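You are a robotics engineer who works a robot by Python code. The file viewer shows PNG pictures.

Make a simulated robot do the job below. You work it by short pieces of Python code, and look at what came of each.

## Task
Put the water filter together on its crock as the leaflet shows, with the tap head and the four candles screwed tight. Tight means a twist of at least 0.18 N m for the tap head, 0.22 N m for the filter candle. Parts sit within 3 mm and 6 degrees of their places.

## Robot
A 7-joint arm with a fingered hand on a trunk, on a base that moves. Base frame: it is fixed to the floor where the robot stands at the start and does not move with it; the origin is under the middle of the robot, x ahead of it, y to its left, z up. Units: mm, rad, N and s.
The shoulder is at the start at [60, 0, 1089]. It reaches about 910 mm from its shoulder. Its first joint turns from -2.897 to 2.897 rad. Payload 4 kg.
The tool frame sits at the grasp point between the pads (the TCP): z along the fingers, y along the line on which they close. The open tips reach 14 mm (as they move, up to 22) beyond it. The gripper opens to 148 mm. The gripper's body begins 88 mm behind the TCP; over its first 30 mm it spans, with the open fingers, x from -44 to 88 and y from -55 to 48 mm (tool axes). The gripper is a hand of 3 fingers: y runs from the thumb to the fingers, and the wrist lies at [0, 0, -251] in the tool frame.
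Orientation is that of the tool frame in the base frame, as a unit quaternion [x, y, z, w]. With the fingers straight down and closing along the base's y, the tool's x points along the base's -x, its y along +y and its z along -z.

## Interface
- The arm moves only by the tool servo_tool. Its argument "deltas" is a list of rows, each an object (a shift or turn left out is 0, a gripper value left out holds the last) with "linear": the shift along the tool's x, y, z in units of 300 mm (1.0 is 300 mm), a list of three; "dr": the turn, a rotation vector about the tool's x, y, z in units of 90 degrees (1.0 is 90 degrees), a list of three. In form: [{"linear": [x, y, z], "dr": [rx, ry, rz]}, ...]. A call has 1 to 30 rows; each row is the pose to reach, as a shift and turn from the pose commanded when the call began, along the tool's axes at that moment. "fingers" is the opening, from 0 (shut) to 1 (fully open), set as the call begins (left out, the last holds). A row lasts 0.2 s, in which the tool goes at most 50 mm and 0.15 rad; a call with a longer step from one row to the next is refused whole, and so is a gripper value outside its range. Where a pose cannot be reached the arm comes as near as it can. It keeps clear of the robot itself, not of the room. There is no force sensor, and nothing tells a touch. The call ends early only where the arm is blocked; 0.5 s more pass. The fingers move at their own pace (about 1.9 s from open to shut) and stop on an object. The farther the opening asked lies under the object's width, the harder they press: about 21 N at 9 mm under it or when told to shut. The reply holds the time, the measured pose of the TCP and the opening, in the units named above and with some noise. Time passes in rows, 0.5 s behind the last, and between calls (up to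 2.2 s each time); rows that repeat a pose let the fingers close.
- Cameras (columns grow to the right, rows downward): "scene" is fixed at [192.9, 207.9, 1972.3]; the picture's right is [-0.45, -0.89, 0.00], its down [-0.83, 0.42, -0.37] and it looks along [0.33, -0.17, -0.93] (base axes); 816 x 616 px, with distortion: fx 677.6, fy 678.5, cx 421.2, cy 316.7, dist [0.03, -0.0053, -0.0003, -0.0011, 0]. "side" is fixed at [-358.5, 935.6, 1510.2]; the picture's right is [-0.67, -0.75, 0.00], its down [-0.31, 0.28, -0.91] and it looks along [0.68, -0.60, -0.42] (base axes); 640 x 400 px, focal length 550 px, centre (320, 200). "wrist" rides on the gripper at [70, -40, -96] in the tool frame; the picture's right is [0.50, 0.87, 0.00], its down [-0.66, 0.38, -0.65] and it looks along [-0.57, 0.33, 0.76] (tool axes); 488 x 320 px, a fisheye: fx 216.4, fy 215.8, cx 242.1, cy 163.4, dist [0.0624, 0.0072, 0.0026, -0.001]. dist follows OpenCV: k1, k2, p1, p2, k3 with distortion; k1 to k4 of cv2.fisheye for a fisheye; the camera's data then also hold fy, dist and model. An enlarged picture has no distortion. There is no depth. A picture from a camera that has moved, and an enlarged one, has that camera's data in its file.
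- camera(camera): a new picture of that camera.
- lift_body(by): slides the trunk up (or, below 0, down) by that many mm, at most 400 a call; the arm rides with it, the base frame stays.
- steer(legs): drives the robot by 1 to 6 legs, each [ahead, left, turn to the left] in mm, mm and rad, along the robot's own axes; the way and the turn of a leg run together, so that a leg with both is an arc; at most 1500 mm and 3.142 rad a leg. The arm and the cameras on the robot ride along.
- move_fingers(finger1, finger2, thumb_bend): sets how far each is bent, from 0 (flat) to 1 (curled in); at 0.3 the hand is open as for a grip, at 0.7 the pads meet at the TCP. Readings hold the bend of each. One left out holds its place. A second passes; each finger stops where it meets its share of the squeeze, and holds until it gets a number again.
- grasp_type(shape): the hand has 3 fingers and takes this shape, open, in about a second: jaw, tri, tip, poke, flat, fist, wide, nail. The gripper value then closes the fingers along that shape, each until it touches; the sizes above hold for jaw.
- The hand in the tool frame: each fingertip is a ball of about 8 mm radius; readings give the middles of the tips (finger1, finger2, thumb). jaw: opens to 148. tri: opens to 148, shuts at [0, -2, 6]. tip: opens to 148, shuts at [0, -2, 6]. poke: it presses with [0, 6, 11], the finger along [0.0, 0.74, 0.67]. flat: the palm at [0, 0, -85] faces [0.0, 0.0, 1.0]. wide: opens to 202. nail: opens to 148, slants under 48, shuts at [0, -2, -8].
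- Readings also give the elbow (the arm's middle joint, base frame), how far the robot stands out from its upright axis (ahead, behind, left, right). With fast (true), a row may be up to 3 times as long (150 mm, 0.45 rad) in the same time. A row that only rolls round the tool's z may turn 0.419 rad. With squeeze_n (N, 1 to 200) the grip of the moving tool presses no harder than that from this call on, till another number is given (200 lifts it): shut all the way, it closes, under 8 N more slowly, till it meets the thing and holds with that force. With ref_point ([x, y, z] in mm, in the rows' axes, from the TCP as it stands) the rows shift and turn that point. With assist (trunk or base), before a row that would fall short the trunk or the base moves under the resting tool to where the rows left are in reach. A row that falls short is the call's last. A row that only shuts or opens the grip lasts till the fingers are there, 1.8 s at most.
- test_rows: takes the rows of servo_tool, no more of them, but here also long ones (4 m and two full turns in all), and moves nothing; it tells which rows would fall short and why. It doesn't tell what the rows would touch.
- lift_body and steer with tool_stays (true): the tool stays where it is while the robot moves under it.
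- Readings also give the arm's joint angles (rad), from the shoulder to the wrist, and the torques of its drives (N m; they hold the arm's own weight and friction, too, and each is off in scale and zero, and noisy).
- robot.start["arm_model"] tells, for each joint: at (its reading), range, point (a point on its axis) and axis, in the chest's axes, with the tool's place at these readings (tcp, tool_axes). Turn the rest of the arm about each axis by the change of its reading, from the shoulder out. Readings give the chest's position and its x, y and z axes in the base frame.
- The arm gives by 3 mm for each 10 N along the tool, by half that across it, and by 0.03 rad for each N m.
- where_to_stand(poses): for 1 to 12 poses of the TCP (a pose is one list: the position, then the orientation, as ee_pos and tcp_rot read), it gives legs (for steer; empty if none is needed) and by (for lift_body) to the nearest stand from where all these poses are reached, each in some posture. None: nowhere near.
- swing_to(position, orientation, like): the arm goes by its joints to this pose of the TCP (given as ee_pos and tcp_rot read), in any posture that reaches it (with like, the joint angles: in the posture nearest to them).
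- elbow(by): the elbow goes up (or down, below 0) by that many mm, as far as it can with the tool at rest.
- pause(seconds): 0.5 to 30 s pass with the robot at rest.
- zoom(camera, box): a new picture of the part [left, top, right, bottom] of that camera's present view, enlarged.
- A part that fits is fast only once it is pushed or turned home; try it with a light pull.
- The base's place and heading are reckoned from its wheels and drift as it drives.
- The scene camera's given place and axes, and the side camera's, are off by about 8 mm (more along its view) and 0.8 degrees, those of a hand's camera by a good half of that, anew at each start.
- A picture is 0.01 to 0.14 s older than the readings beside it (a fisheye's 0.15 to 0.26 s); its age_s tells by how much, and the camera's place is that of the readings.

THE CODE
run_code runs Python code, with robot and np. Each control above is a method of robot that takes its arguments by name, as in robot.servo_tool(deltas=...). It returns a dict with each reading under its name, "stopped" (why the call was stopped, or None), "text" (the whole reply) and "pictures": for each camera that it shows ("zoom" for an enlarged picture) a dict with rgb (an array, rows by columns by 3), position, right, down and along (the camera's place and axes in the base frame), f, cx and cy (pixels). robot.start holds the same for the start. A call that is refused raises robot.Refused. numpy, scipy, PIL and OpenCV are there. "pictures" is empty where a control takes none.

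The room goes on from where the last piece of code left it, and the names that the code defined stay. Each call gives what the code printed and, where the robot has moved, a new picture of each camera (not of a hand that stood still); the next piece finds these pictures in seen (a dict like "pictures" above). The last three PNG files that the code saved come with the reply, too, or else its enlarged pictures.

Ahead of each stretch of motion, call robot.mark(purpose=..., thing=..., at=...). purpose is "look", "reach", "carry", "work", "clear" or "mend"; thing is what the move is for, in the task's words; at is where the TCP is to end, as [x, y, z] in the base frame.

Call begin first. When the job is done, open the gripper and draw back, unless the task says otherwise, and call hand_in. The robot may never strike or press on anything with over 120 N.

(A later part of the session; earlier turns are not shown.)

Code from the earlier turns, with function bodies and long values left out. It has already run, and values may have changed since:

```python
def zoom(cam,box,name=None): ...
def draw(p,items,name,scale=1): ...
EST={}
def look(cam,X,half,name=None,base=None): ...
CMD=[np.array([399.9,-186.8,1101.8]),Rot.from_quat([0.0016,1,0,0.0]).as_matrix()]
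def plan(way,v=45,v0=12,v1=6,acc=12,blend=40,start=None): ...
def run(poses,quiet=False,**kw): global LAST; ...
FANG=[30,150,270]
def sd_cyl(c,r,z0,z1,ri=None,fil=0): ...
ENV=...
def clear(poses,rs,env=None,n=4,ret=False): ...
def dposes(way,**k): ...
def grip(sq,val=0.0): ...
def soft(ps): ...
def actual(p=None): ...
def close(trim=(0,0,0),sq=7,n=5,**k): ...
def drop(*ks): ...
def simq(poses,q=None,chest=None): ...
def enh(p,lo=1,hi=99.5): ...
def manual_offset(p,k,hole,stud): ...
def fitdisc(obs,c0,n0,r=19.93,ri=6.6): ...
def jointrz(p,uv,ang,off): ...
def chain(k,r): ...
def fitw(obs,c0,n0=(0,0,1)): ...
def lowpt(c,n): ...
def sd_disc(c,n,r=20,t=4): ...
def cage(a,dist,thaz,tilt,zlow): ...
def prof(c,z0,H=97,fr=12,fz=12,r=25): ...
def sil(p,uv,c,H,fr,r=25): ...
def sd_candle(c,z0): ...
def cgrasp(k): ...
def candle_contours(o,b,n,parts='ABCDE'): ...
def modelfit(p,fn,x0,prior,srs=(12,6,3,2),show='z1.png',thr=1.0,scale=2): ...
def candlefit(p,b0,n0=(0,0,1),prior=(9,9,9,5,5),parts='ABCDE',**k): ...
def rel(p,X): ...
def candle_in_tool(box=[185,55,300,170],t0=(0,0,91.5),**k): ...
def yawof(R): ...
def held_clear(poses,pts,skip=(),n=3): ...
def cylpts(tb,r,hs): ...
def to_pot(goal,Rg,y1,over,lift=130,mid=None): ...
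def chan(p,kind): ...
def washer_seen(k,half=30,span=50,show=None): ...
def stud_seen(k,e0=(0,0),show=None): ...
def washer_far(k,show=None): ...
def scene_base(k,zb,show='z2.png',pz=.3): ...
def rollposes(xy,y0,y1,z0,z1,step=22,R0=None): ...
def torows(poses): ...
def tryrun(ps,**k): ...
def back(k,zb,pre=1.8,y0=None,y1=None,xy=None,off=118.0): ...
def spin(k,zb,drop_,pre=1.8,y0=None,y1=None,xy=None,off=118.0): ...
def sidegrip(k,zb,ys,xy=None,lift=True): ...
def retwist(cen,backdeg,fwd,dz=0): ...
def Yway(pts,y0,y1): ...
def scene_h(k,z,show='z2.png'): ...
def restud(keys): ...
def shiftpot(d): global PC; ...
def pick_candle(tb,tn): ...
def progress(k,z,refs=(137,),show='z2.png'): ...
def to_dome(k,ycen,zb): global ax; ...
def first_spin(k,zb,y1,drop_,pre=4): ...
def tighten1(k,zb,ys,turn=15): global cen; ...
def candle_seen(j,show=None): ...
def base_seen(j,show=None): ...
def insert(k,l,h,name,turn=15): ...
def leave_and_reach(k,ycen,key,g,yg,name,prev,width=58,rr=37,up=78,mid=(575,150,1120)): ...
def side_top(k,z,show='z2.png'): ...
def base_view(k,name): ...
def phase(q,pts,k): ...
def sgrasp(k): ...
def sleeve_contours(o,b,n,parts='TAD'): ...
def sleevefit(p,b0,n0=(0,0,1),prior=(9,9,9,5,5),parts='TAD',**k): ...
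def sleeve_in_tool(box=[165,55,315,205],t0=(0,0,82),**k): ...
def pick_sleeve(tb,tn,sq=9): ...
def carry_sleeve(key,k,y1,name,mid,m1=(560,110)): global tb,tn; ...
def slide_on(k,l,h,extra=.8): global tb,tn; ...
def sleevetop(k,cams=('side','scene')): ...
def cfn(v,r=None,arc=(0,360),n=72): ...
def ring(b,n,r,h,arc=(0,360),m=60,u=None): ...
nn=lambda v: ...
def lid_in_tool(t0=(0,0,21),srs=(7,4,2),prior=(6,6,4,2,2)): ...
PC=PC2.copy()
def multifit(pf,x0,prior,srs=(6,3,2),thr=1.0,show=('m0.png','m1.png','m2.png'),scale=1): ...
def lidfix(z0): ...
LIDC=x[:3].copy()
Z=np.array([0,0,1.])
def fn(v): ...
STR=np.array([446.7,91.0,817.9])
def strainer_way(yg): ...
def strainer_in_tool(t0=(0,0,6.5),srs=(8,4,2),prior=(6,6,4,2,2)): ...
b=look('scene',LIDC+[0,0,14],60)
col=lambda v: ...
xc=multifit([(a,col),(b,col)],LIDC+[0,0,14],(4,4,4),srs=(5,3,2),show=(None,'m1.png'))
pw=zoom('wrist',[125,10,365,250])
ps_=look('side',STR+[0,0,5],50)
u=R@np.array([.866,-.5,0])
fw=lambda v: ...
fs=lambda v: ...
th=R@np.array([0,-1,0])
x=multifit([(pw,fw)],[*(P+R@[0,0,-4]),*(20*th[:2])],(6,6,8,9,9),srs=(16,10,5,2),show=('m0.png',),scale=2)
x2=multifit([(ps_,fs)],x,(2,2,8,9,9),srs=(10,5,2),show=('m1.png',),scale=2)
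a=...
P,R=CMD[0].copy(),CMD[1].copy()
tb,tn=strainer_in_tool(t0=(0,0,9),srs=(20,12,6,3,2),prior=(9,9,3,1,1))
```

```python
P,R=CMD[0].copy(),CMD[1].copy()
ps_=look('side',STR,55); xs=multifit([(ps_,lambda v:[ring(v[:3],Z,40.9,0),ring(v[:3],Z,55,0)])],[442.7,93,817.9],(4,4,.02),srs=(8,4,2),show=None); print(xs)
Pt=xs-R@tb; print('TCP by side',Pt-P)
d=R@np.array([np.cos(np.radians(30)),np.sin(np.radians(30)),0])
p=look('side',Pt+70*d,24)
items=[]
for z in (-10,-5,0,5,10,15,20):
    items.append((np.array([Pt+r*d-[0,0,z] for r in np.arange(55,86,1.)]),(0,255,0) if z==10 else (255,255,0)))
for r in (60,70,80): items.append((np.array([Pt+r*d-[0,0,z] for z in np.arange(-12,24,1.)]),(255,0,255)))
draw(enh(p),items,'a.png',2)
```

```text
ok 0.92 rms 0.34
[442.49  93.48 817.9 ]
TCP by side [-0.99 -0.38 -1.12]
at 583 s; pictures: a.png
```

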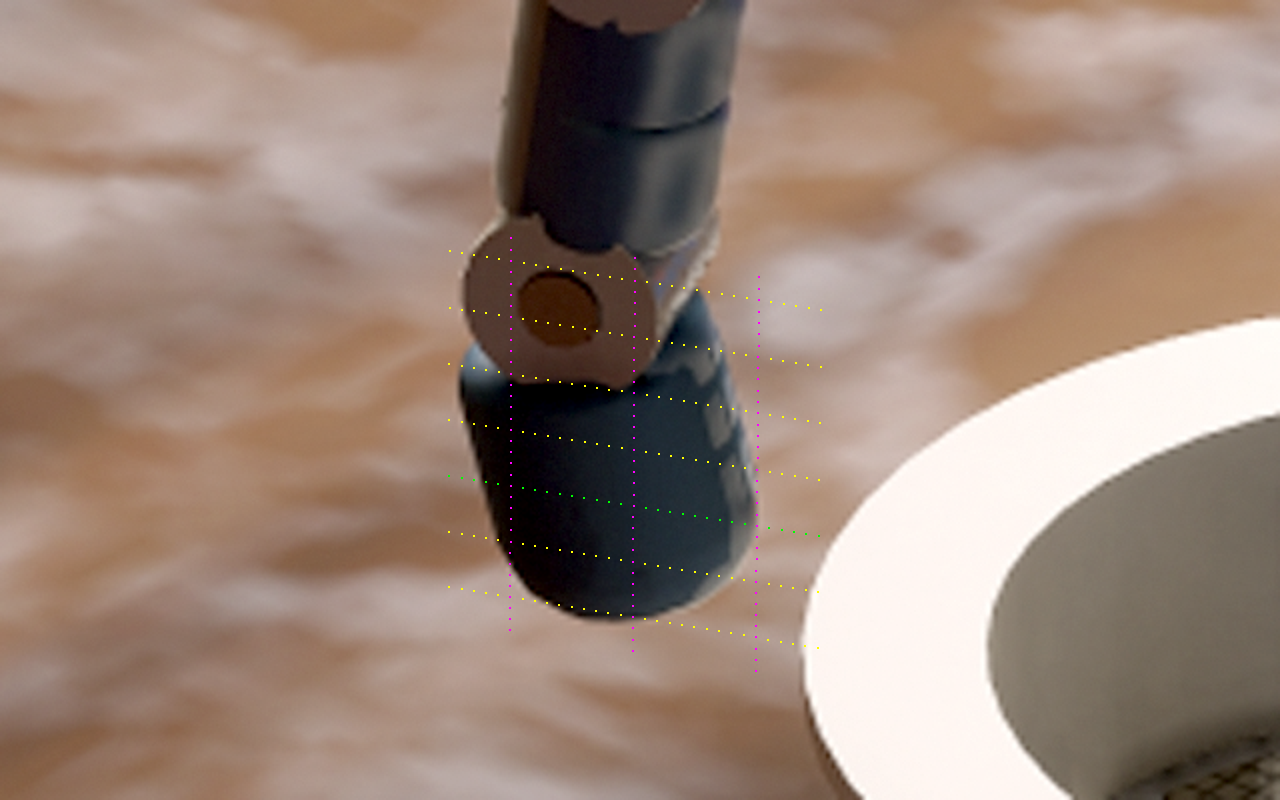

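```python
P,R=CMD[0].copy(),CMD[1].copy(); d=R@np.r_[tb[:2]-[-.3,-.1],-1.5]
robot.mark(purpose='mend',thing='strainer',at=(P+d).round().tolist())
run([(P+d*.8,R),(P+d,R)],quiet=True)
tb,tn=strainer_in_tool(t0=(-.3,-.1,9.5),srs=(10,6,3,2),prior=(9,9,3,1,1))
if abs(tb[2]-9.5)<.9 and np.hypot(*(tb[:2]-[-.3,-.1]))<1.3:
    grip(5)
    tb,tn=strainer_in_tool(t0=tb-[0,0,.7],srs=(10,6,3,2),prior=(5,5,5,5,5))
look('side',STR,55,'s.png')
```

```text
fit ok 0.91 rms 0.28 sd [0.04 0.05 0.07 0.15 0.16]
strainer top in tool [ 0.1  -2.36  9.47] tilt [-0.02 -0.03] base [440.87  95.92 820.1 ] TCP-CMD [-0.83  0.57  1.06]
at 584 s; pictures: scene, wrist, side, z1.png, s.png
```

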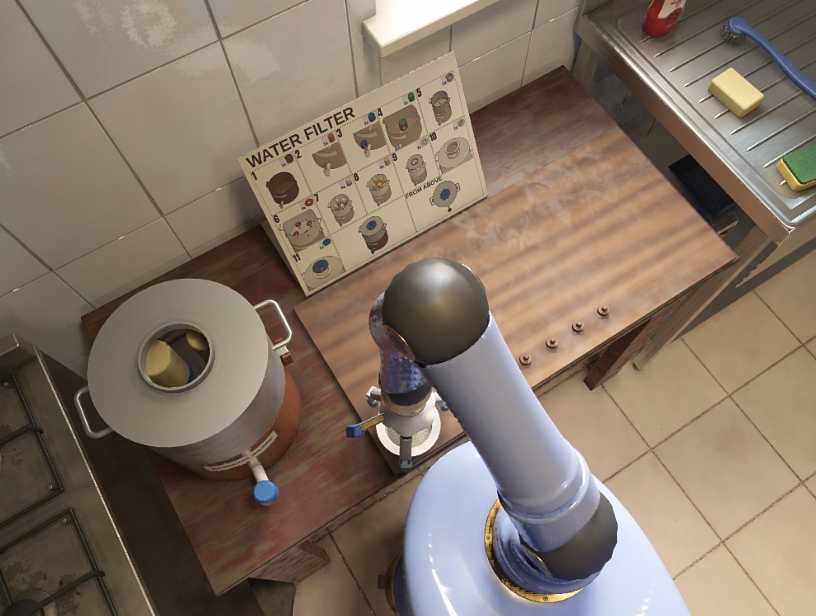

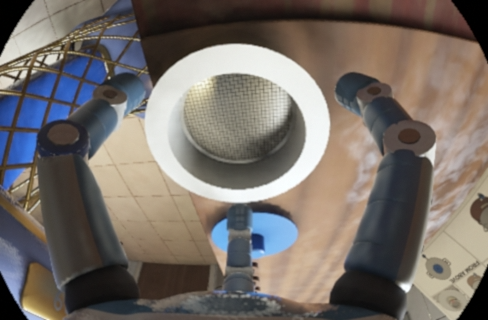

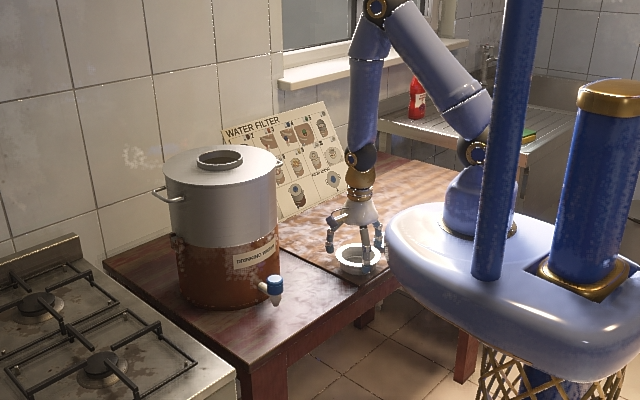

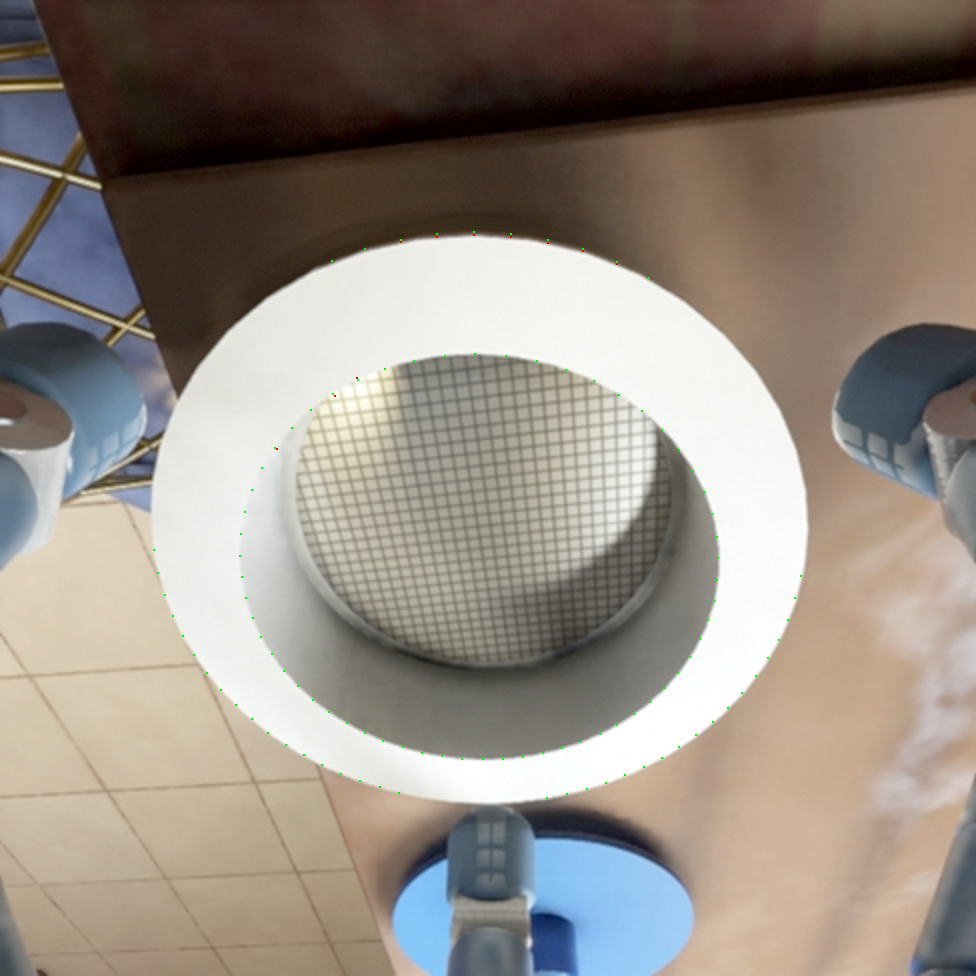

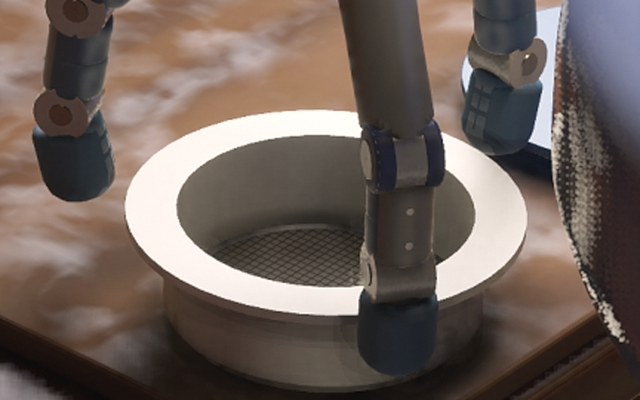

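```python
tb,tn=strainer_in_tool(t0=tb,srs=(6,3,2),prior=(9,9,3,1,1))
close(CMD[1]@np.r_[(tb[:2]-[-.3,-.1])*.7,0],5,4)
tb,tn=strainer_in_tool(t0=(-.3,-.6,8.8),srs=(10,6,3,2),prior=(5,5,5,5,5))
look('side',STR,55,'s.png')
```

```text
fit ok 0.91 rms 0.29 sd [0.04 0.05 0.07 0.15 0.16]
strainer top in tool [ 0.1  -2.35  9.47] tilt [-0.02 -0.01] base [440.88  95.91 820.09] TCP-CMD [-0.83  0.57  1.06]
t 584.9 pos [440.4  94.1 827.7] err [-2.09 -1.   -0.8 ] rot err deg [0.04 0.16 0.26] w 105.3 stop None
   q [-0.304, 0.625, -0.007, 2.482, 0.173, 0.037, 0.642] tau [0.12, -10.69, 0.14, -1.36, -0.02, 0.05, 0.0] chest z 1149.6
   tips [[51.5, 28.8, 6.0], [-52.4, 29.0, 5.5], [0.1, -62.2, 5.9]] bend [0.42, 0.42, 0.41]
  fit ok 0.93 rms 0.37 sd [0.05 0.05 0.08 0.17 0.21]
strainer top in tool [ 0.2  -1.89  9.71] tilt [-0.02  0.11] base [440.14  97.71 819.32] TCP-CMD [-0.78  1.47  0.53]
at 585 s; pictures: scene, wrist, side, z1.png, s.png
```

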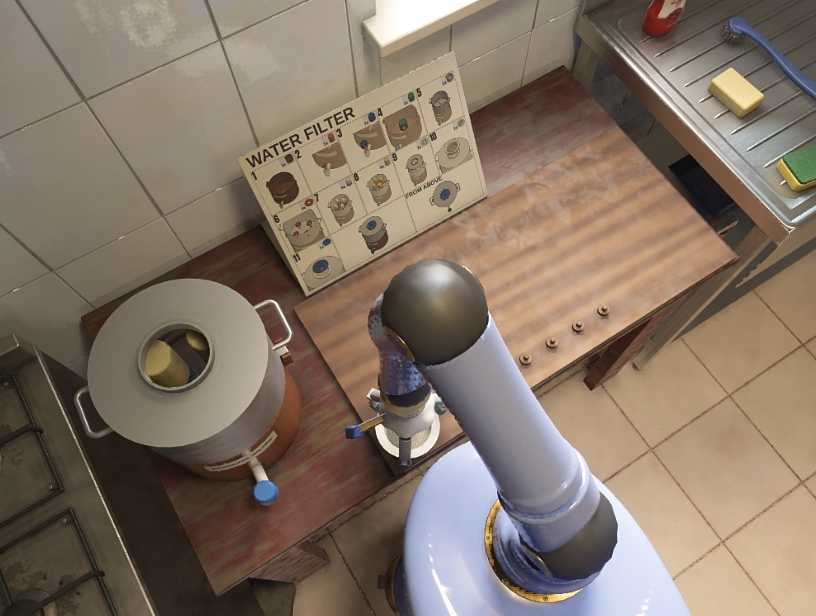

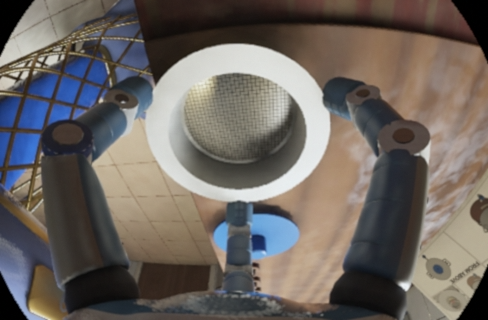

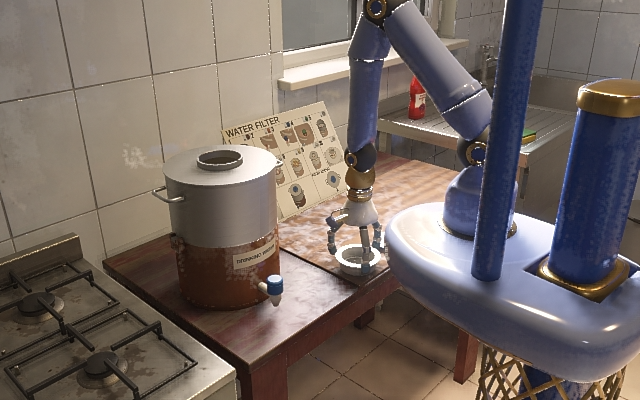

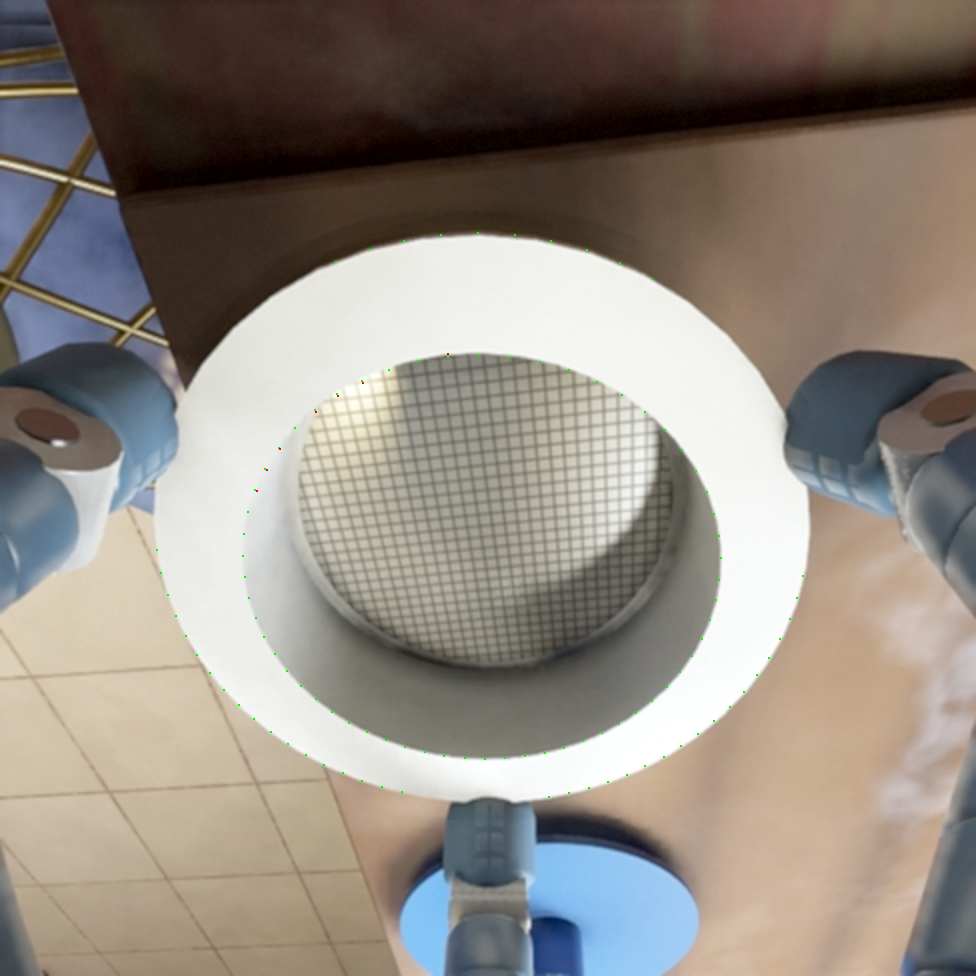

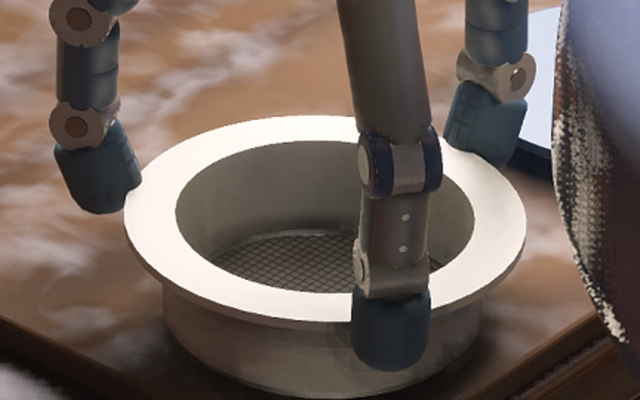

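```python
P,R=CMD[0].copy(),CMD[1].copy(); COL=xc.copy()
robot.mark(purpose='carry',thing='strainer',at=(COL+[0,0,13]).round().tolist())
run([(P+[.2,0,2],R),(P+[.7,0,7],R),(P+[1.3,0,12],R)])
tb1=tb.copy(); tb,tn=strainer_in_tool(t0=tb,srs=(10,6,3,2),prior=(5,5,5,5,5))
look('side',STR,55,'s.png')
```

```text
t 585.8 pos [444.   93.3 841. ] err [ 0.21 -1.8   0.5 ] rot err deg [ 0.16 -0.04  0.26] w 104.7 stop None
   q [-0.312, 0.578, -0.019, 2.487, 0.171, 0.077, 0.642] tau [-0.29, -10.06, -0.1, -1.73, -0.03, 0.06, 0.01] chest z 1149.6
   tips [[51.5, 28.8, 6.0], [-52.4, 29.0, 5.5], [0.2, -62.5, 5.3]] bend [0.42, 0.42, 0.42]
  fit ok 0.92 rms 0.28 sd [0.04 0.04 0.07 0.15 0.18]
strainer top in tool [ 0.16 -2.66  9.85] tilt [ 0.01 -0.51] base [440.25  97.21 830.58] TCP-CMD [-1.31  0.64 -0.07]
at 586 s; pictures: scene, wrist, side, z1.png, s.png
```

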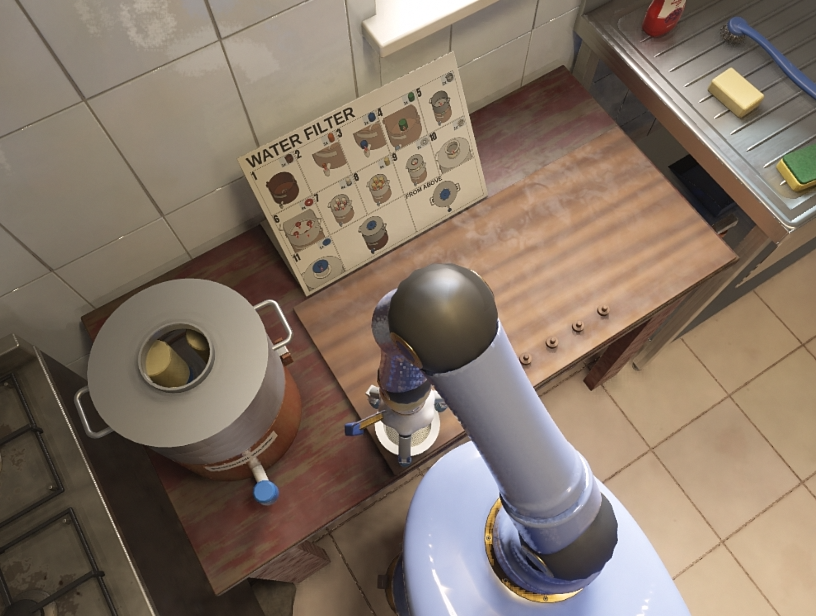

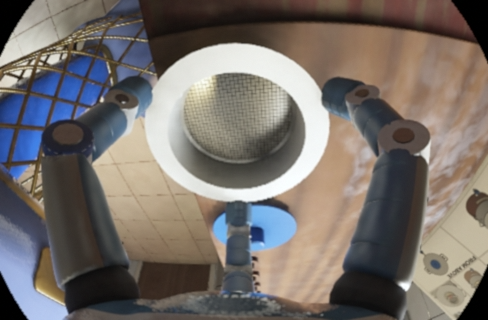

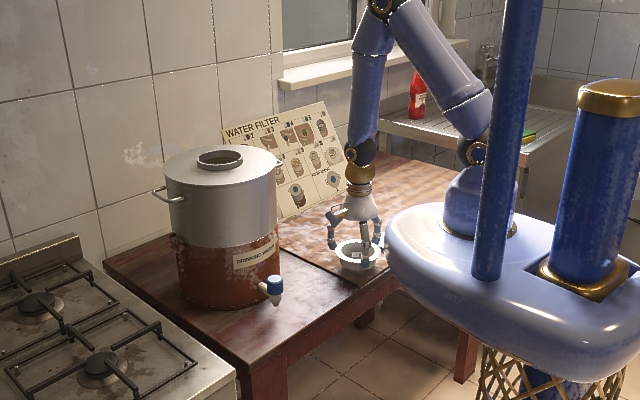

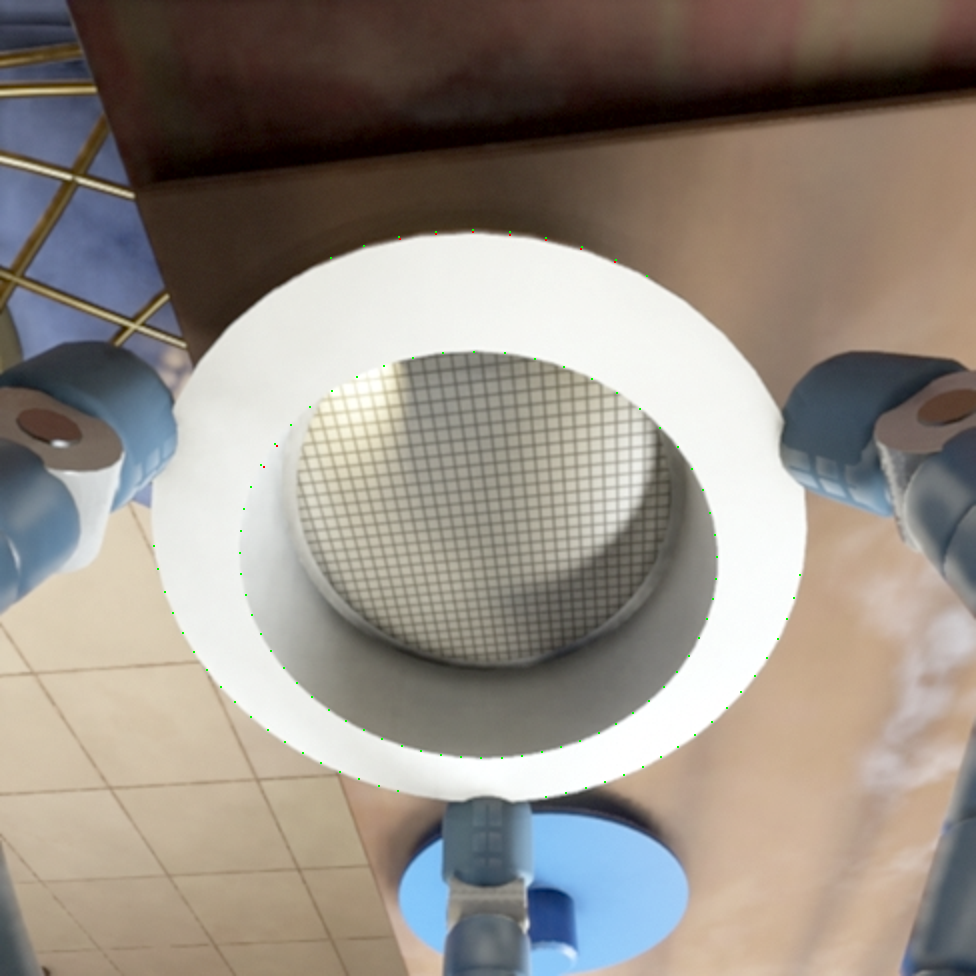

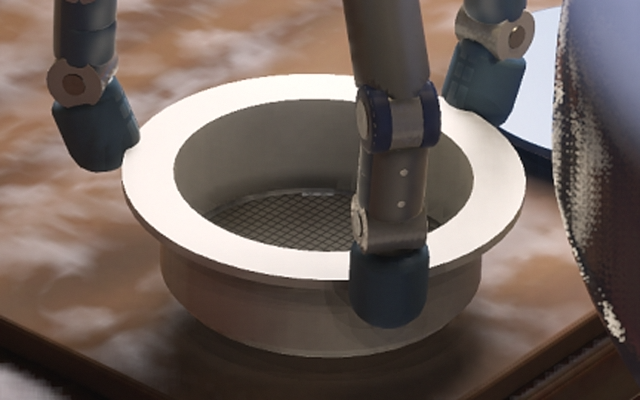

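```python
tb2,tn2=strainer_in_tool(t0=tb,srs=(6,3,2),prior=(5,5,5,5,5))
assert abs(tb2[2]-tb[2])<.3 and np.linalg.norm(tn2-tn)<.006
tb,tn=tb2,tn2
drop('strainer'); P,R=CMD[0].copy(),CMD[1].copy()
goal=COL+[0,0,33+4.5]-R@tb+[-1.2,-.2,0]
way=[(np.array([478,118,1156.]),R,110),(np.r_[goal[:2]+[-5,-9],1152],R,20),(goal,R)]
D=dposes(way); zt=np.array([0,0,1.])
pts=np.vstack([ring(tb,zt,55,0),ring(tb,zt,55,3),ring(tb,zt,44,33),ring(tb,zt,20,33)])
h=held_clear(D[:-3],pts,skip=('tray',),n=5); print(h); o=clear(D,61,ret=True); print(o[:3])
ps=soft(plan(way,v=40,v0=6,v1=1.5,acc=8)); print(len(ps)); Q=simq(ps); r=robot.test_rows(deltas=torows(ps)); print(r['text'])
assert h[0][0]>8 and o[0][0]>15 and r['text'].startswith('every')
run(ps)
tb2,tn2=strainer_in_tool(t0=tb,srs=(10,6,3,2),prior=(5,5,5,5,5))
look('side',COL+[0,0,15],55,'s.png'); look('scene',COL+[0,0,25],75,'c.png')
```

```text
fit ok 0.92 rms 0.33 sd [0.04 0.05 0.08 0.17 0.2 ]
strainer top in tool [ 0.13 -2.62  9.85] tilt [-0.02 -0.48] base [440.26  97.17 830.59] TCP-CMD [-1.31  0.64 -0.07]
[(18.0, 'collar_on', 57), (32.0, 'lid_on', 57), (35.7, 'pot2', 52), (56.6, 'cap', 0), (61.4, 'hb', 50)]
[(30.7, 'collar_on', 'f2d', 60), (36.6, 'tray', 'f0d', 0), (41.7, 'cap', 'f1d', 0)]
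21
q min [-0.68 -0.05 -0.15  1.12 -0.01  0.1   0.65] 
q max [-0.33  0.61 -0.01  2.49  0.17  1.42  1.19  0.  ] 
max step [0.04 0.11 0.03 0.13 0.05 0.14 0.05]
every row is in reach
fingertips at the last pose, as now bent (base frame): [[661.0, 385.0, 1132.0], [609.0, 295.0, 1132.0], [556.0, 386.0, 1132.0]]
t 590.2 pos [ 610.7  353.3 1138.3] err [ 0.57 -1.87 -0.14] rot err deg [0.04 0.16 0.26] w 105.4 stop None
   q [-0.714, 0.611, -0.075, 1.115, 0.045, 1.417, 1.162] tau [0.63, -16.08, -0.21, -5.93, 0.01, -0.08, -0.03] chest z 1149.3
   tips [[51.5, 28.8, 6.0], [-52.9, 28.9, 5.5], [0.2, -62.5, 5.3]] bend [0.42, 0.42, 0.42]
  fit ok 0.92 rms 0.22 sd [0.04 0.04 0.07 0.14 0.16]
strainer top in tool [ 0.42 -2.85 10.11] tilt [-0.06 -0.28] base [ 607.09  357.32 1128.84] TCP-CMD [-0.76  0.36  0.5 ]
at 590 s; pictures: scene, wrist, side, z1.png, s.png, c.png
```

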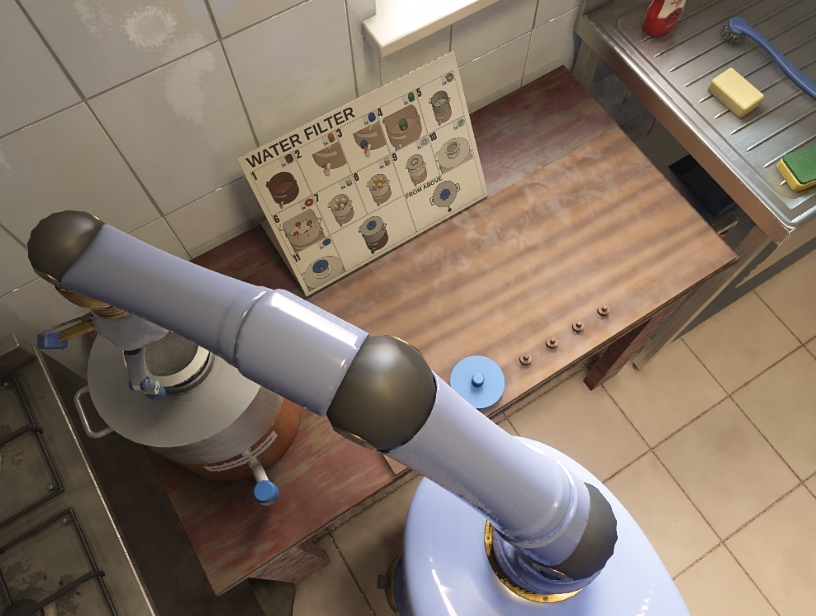

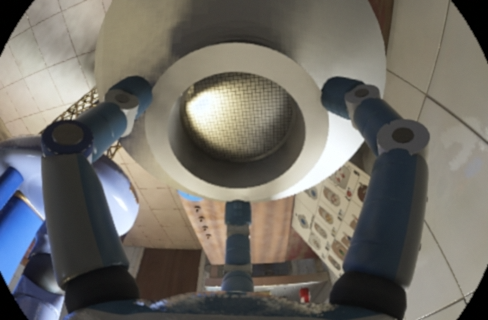

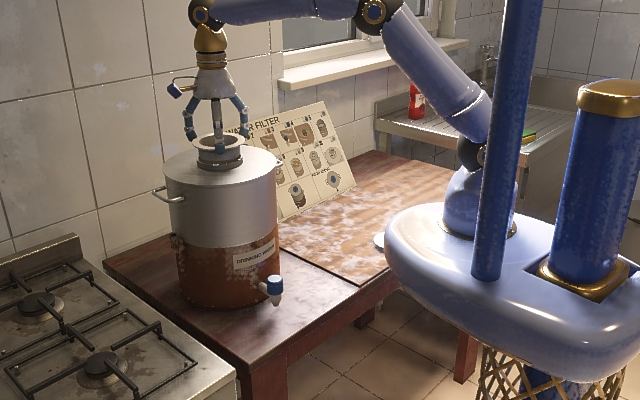

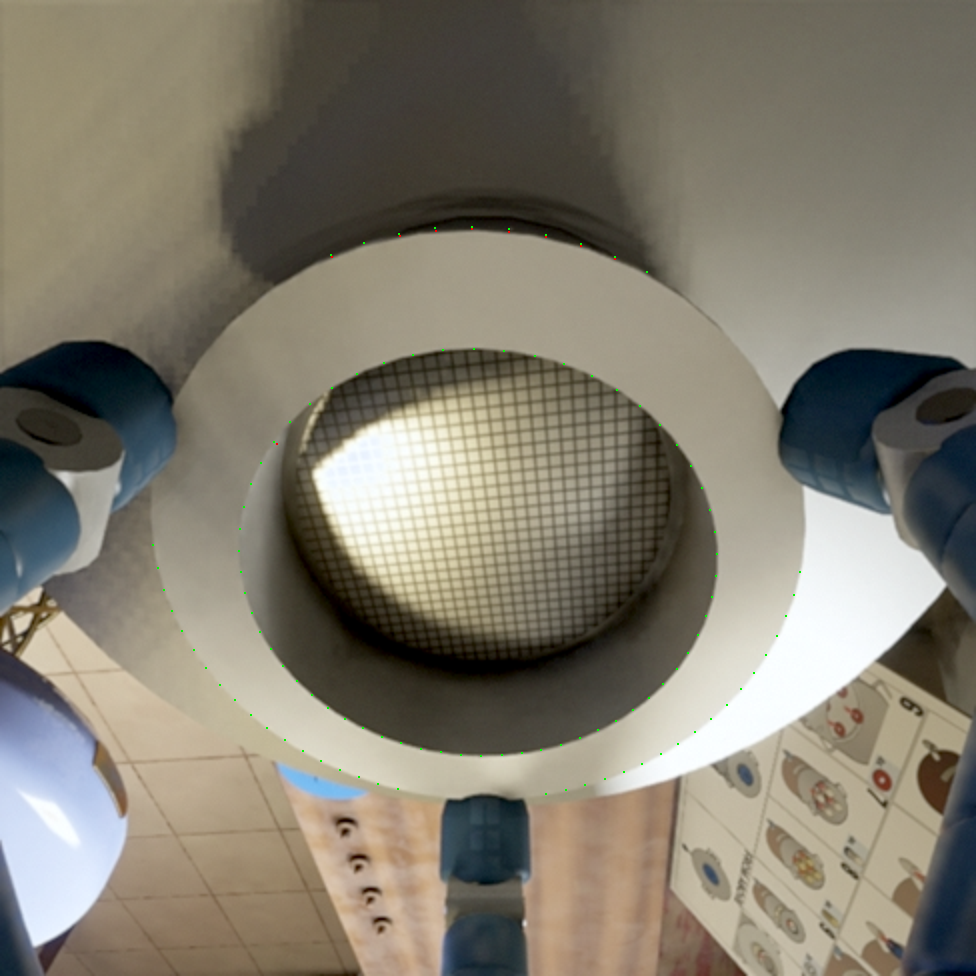

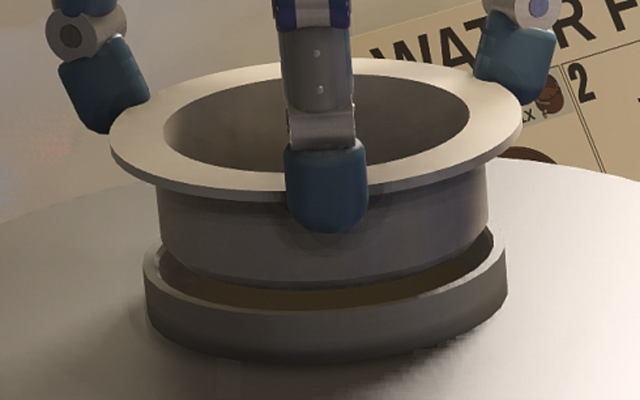

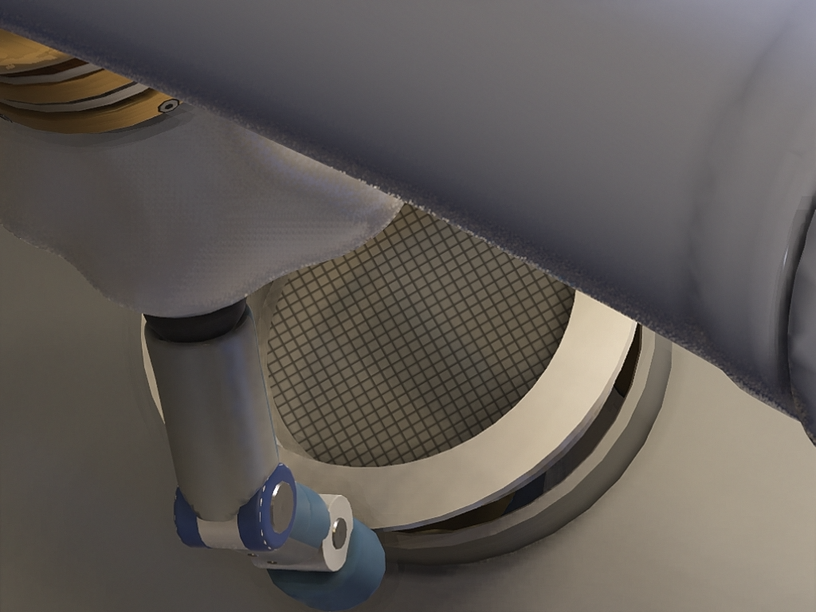

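```python
a=look('side',COL+[0,0,15],55); b=look('scene',COL+[0,0,25],75)
fs=lambda v:[ring(v[:3],nn(v),40.9,0,(-180,135),50),ring(v[:3],nn(v),55,0,(45,135),20),ring(v[:3],nn(v),55,0,(165,255),20),ring(v[:3],nn(v),55,0,(-70,-42),8),ring(v[:3],nn(v),55,0,(-15,15),8)]
fc=lambda v:[ring(v[:3],nn(v),40.9,0,(155,245),30),ring(v[:3],nn(v),55,0,(170,245),30)]
n=CMD[1]@tn2
x=multifit([(a,fs),(b,fc)],[607.5,357,1128.5,100*n[0],100*n[1]],(4,4,4,1,1),srs=(8,4,2),scale=1); print(x,'top - collar',x[:3]-COL,'bottom',x[:3]-33*nn(x)-COL)
p=zoom('wrist',[80,0,400,220]); P,R=actual(p); u=R@np.array([.866,-.5,0])
o=modelfit(p,lambda v:[ring(v,Z,120.9,0,(40,85),16,u=u),ring(v,Z,120.9,0,(-85,-40),16,u=u),ring(v,Z,120.9,0,(120,160),12,u=u),ring(v,Z,120.9,0,(200,240),12,u=u)],LIDC,(4,4,2),srs=(8,4,2),show='w.png')
print('wrist: strainer - lid',P+R@tb2-o,'lid seen off',o-LIDC)
```

```text
ok 0.94 rms 0.22  ok 0.97 rms 0.25
[ 608.45  356.29 1128.08    0.06    0.2 ] top - collar [-0.67 -0.5  36.98] bottom [-0.68 -0.56  3.98]
  fit ok 0.95 rms 0.31 sd [0.05 0.1  0.09]
wrist: strainer - lid [-0.76 -1.05 50.93] lid seen off [-1.16  1.49  0.6 ]
at 590 s; pictures: m0.png, m1.png, w.png
```

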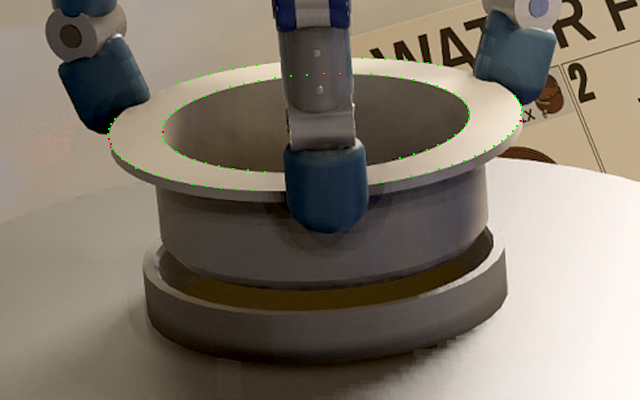

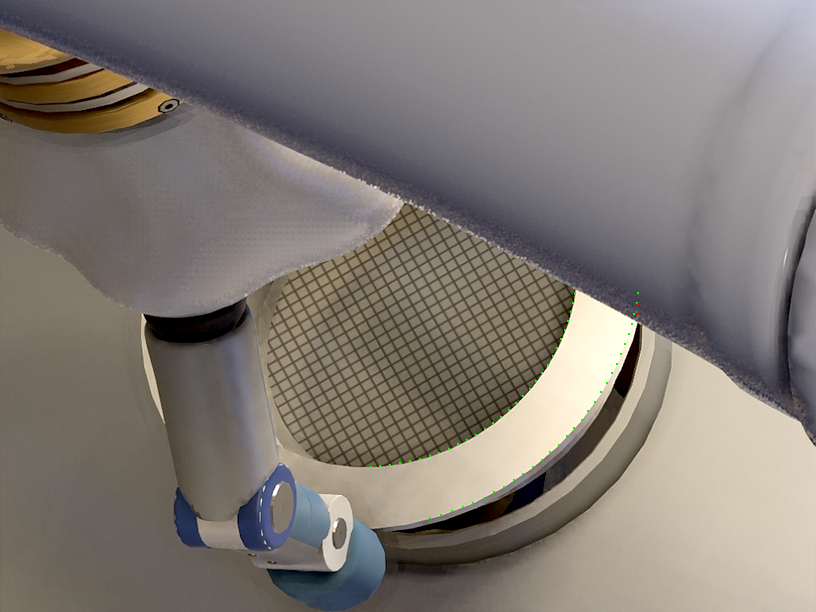

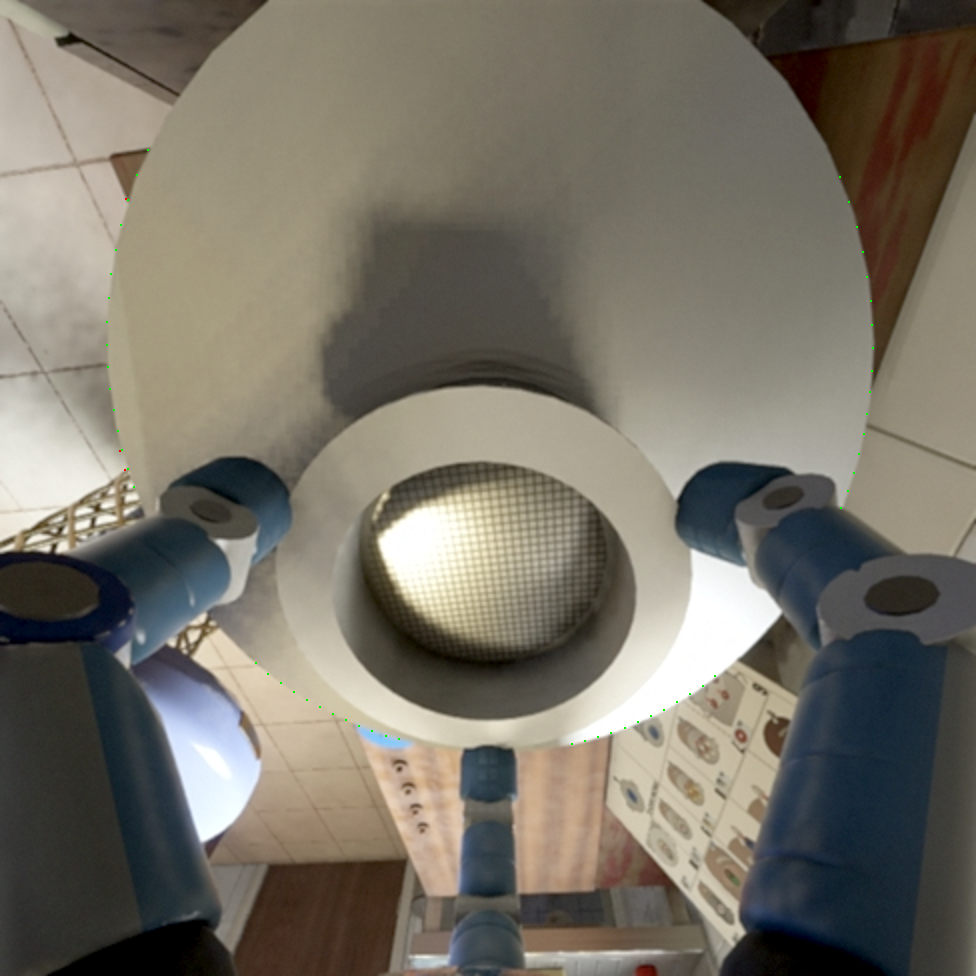

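```python
P0,R0=CMD[0].copy(),CMD[1].copy(); l=np.array([.7,.6,0])
ps=[(P0+l*f+[0,0,z],R0) for f,z in [(.8,-1),(1,-3),(1,-5.5),(1,-9),(1,-15),(1,-22),(1,-28),(1,-31.7),(1,-33.5),(1,-34.1)]]
run(ps)
tb3,tn3=strainer_in_tool(t0=tb2,srs=(10,6,3,2),prior=(5,5,5,5,5))
a=look('side',COL+[0,0,5],55); b=look('scene',COL+[0,0,5],75)
x=multifit([(a,fs),(b,fc)],[*(COL+[0,0,3]),0,0],(4,4,4,2,2),srs=(8,4,2),scale=1); print(x,'top - collar',x[:3]-COL)
```

```text
t 592.5 pos [ 611.5  355.1 1104.9] err [ 0.67 -0.67  0.56] rot err deg [0.04 0.16 0.26] w 104.5 stop None
   q [-0.714, 0.627, -0.073, 1.196, 0.047, 1.323, 1.161] tau [-0.12, -15.01, -0.09, -6.23, 0.04, -0.02, 0.04] chest z 1149.3
   tips [[52.1, 27.9, 6.3], [-52.9, 28.9, 5.5], [0.2, -62.5, 5.3]] bend [0.42, 0.42, 0.42]
  fit ok 0.92 rms 0.25 sd [0.04 0.04 0.07 0.15 0.16]
strainer top in tool [ 0.55 -3.1   9.95] tilt [-0.   -0.03] base [ 608.36  359.42 1095.58] TCP-CMD [-0.04  1.61  1.18]
  ok 1.00 rms 0.27  ok 1.00 rms 0.21
[ 609.02  357.34 1094.3     0.27   -0.01] top - collar [-0.1   0.55  3.2 ]
at 593 s; pictures: scene, wrist, side, z1.png, m0.png, m1.png
```

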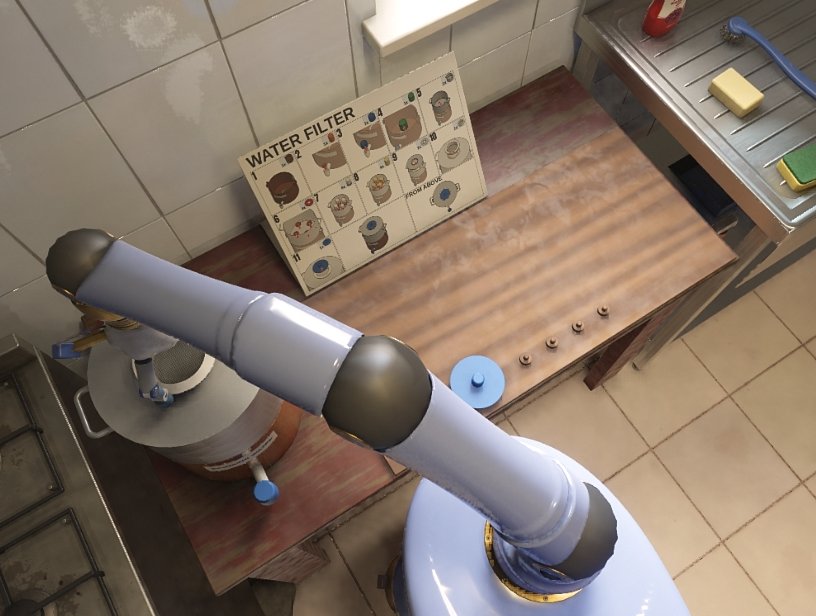

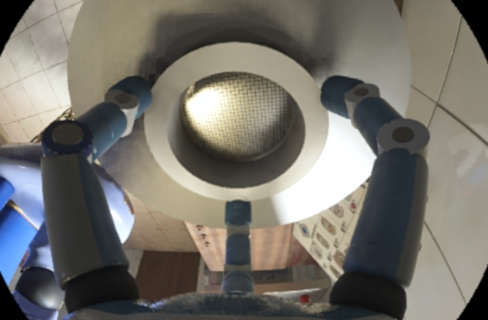

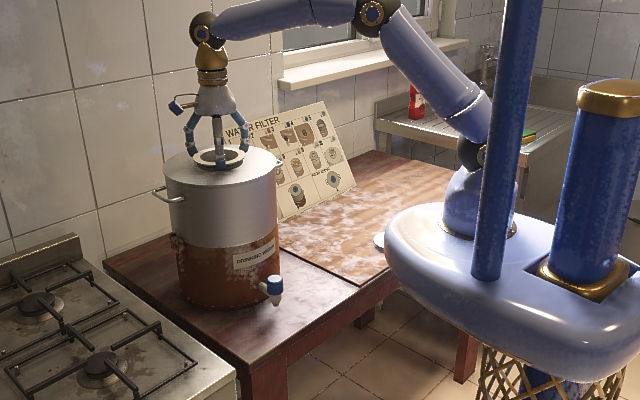

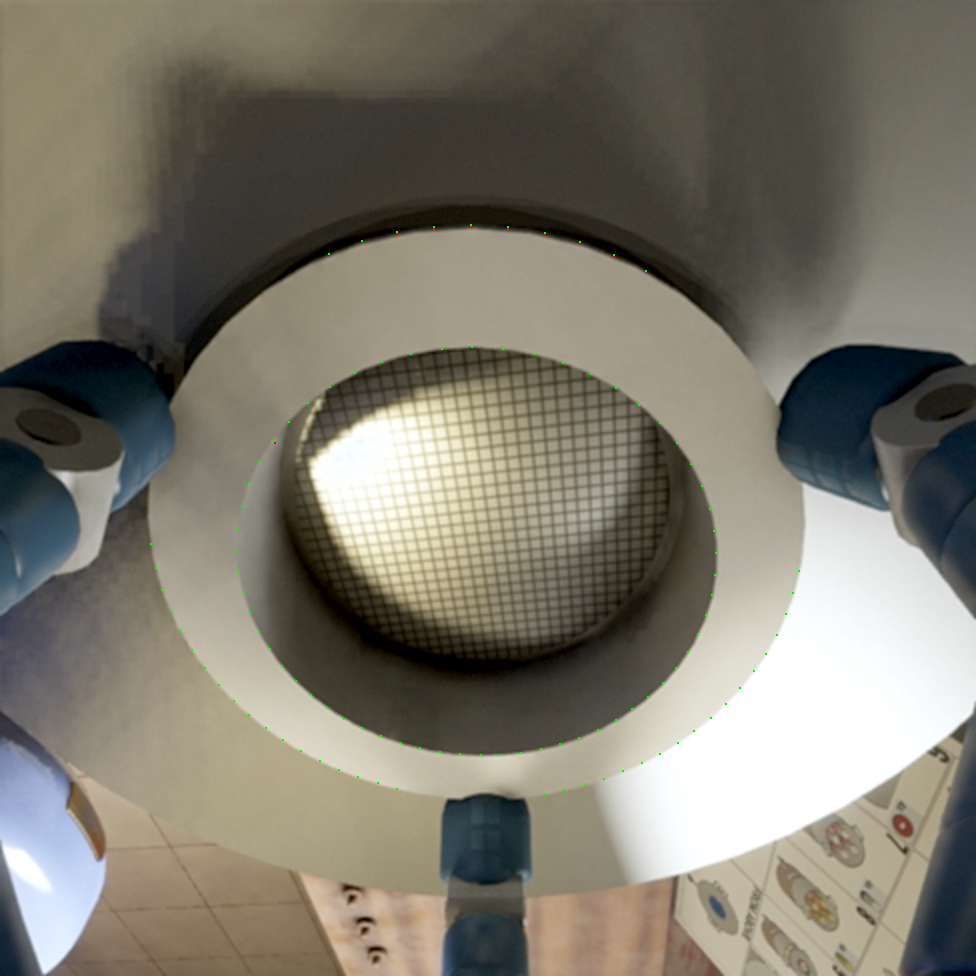

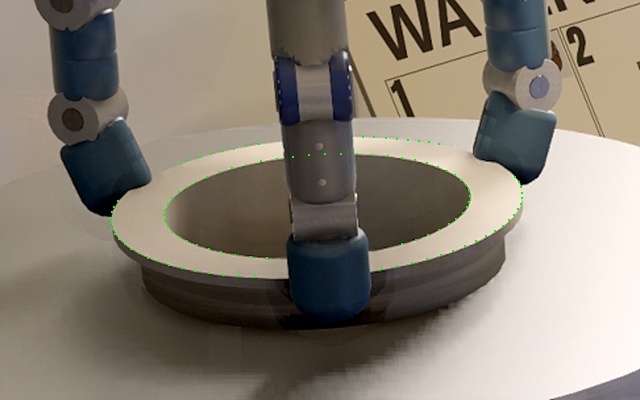

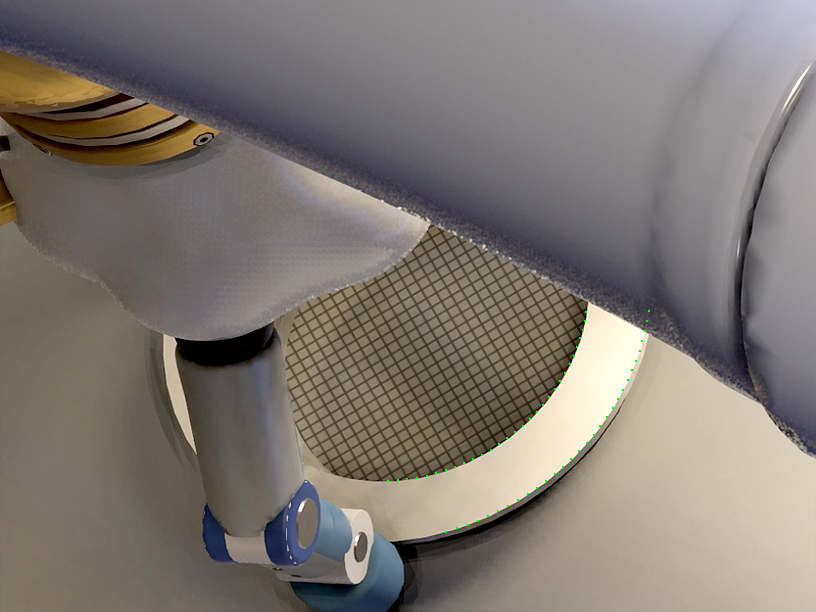

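```python
SEAT=x[:3].copy(); ENV['strainer_on']=sd_cyl(SEAT,55,1077,SEAT[2])
b=look('scene',EST['cap'][:3],60); a=look('side',EST['cap'][:3]+[20,30,0],40)
xk=multifit([(b,lambda v:[ring(v[:3],Z,v[3],0,m=72),ring(v[:3],Z,v[4],v[5],m=30)]),(a,lambda v:[ring(v[:3],Z,v[3],0,(-5,100),24)])],[460.9,-53.1,795.9,49,10,20.2],(3,3,2,2,2,2),srs=(6,3,2),scale=1); print(xk)
zoom('scene',[296,245,346,290],'l.png')
```

```text
ok 0.89 rms 0.34  ok 1.00 rms 0.55
[460.94 -53.29 795.56  48.87  10.66  19.91]
at 593 s; pictures: m0.png, m1.png, l.png
```

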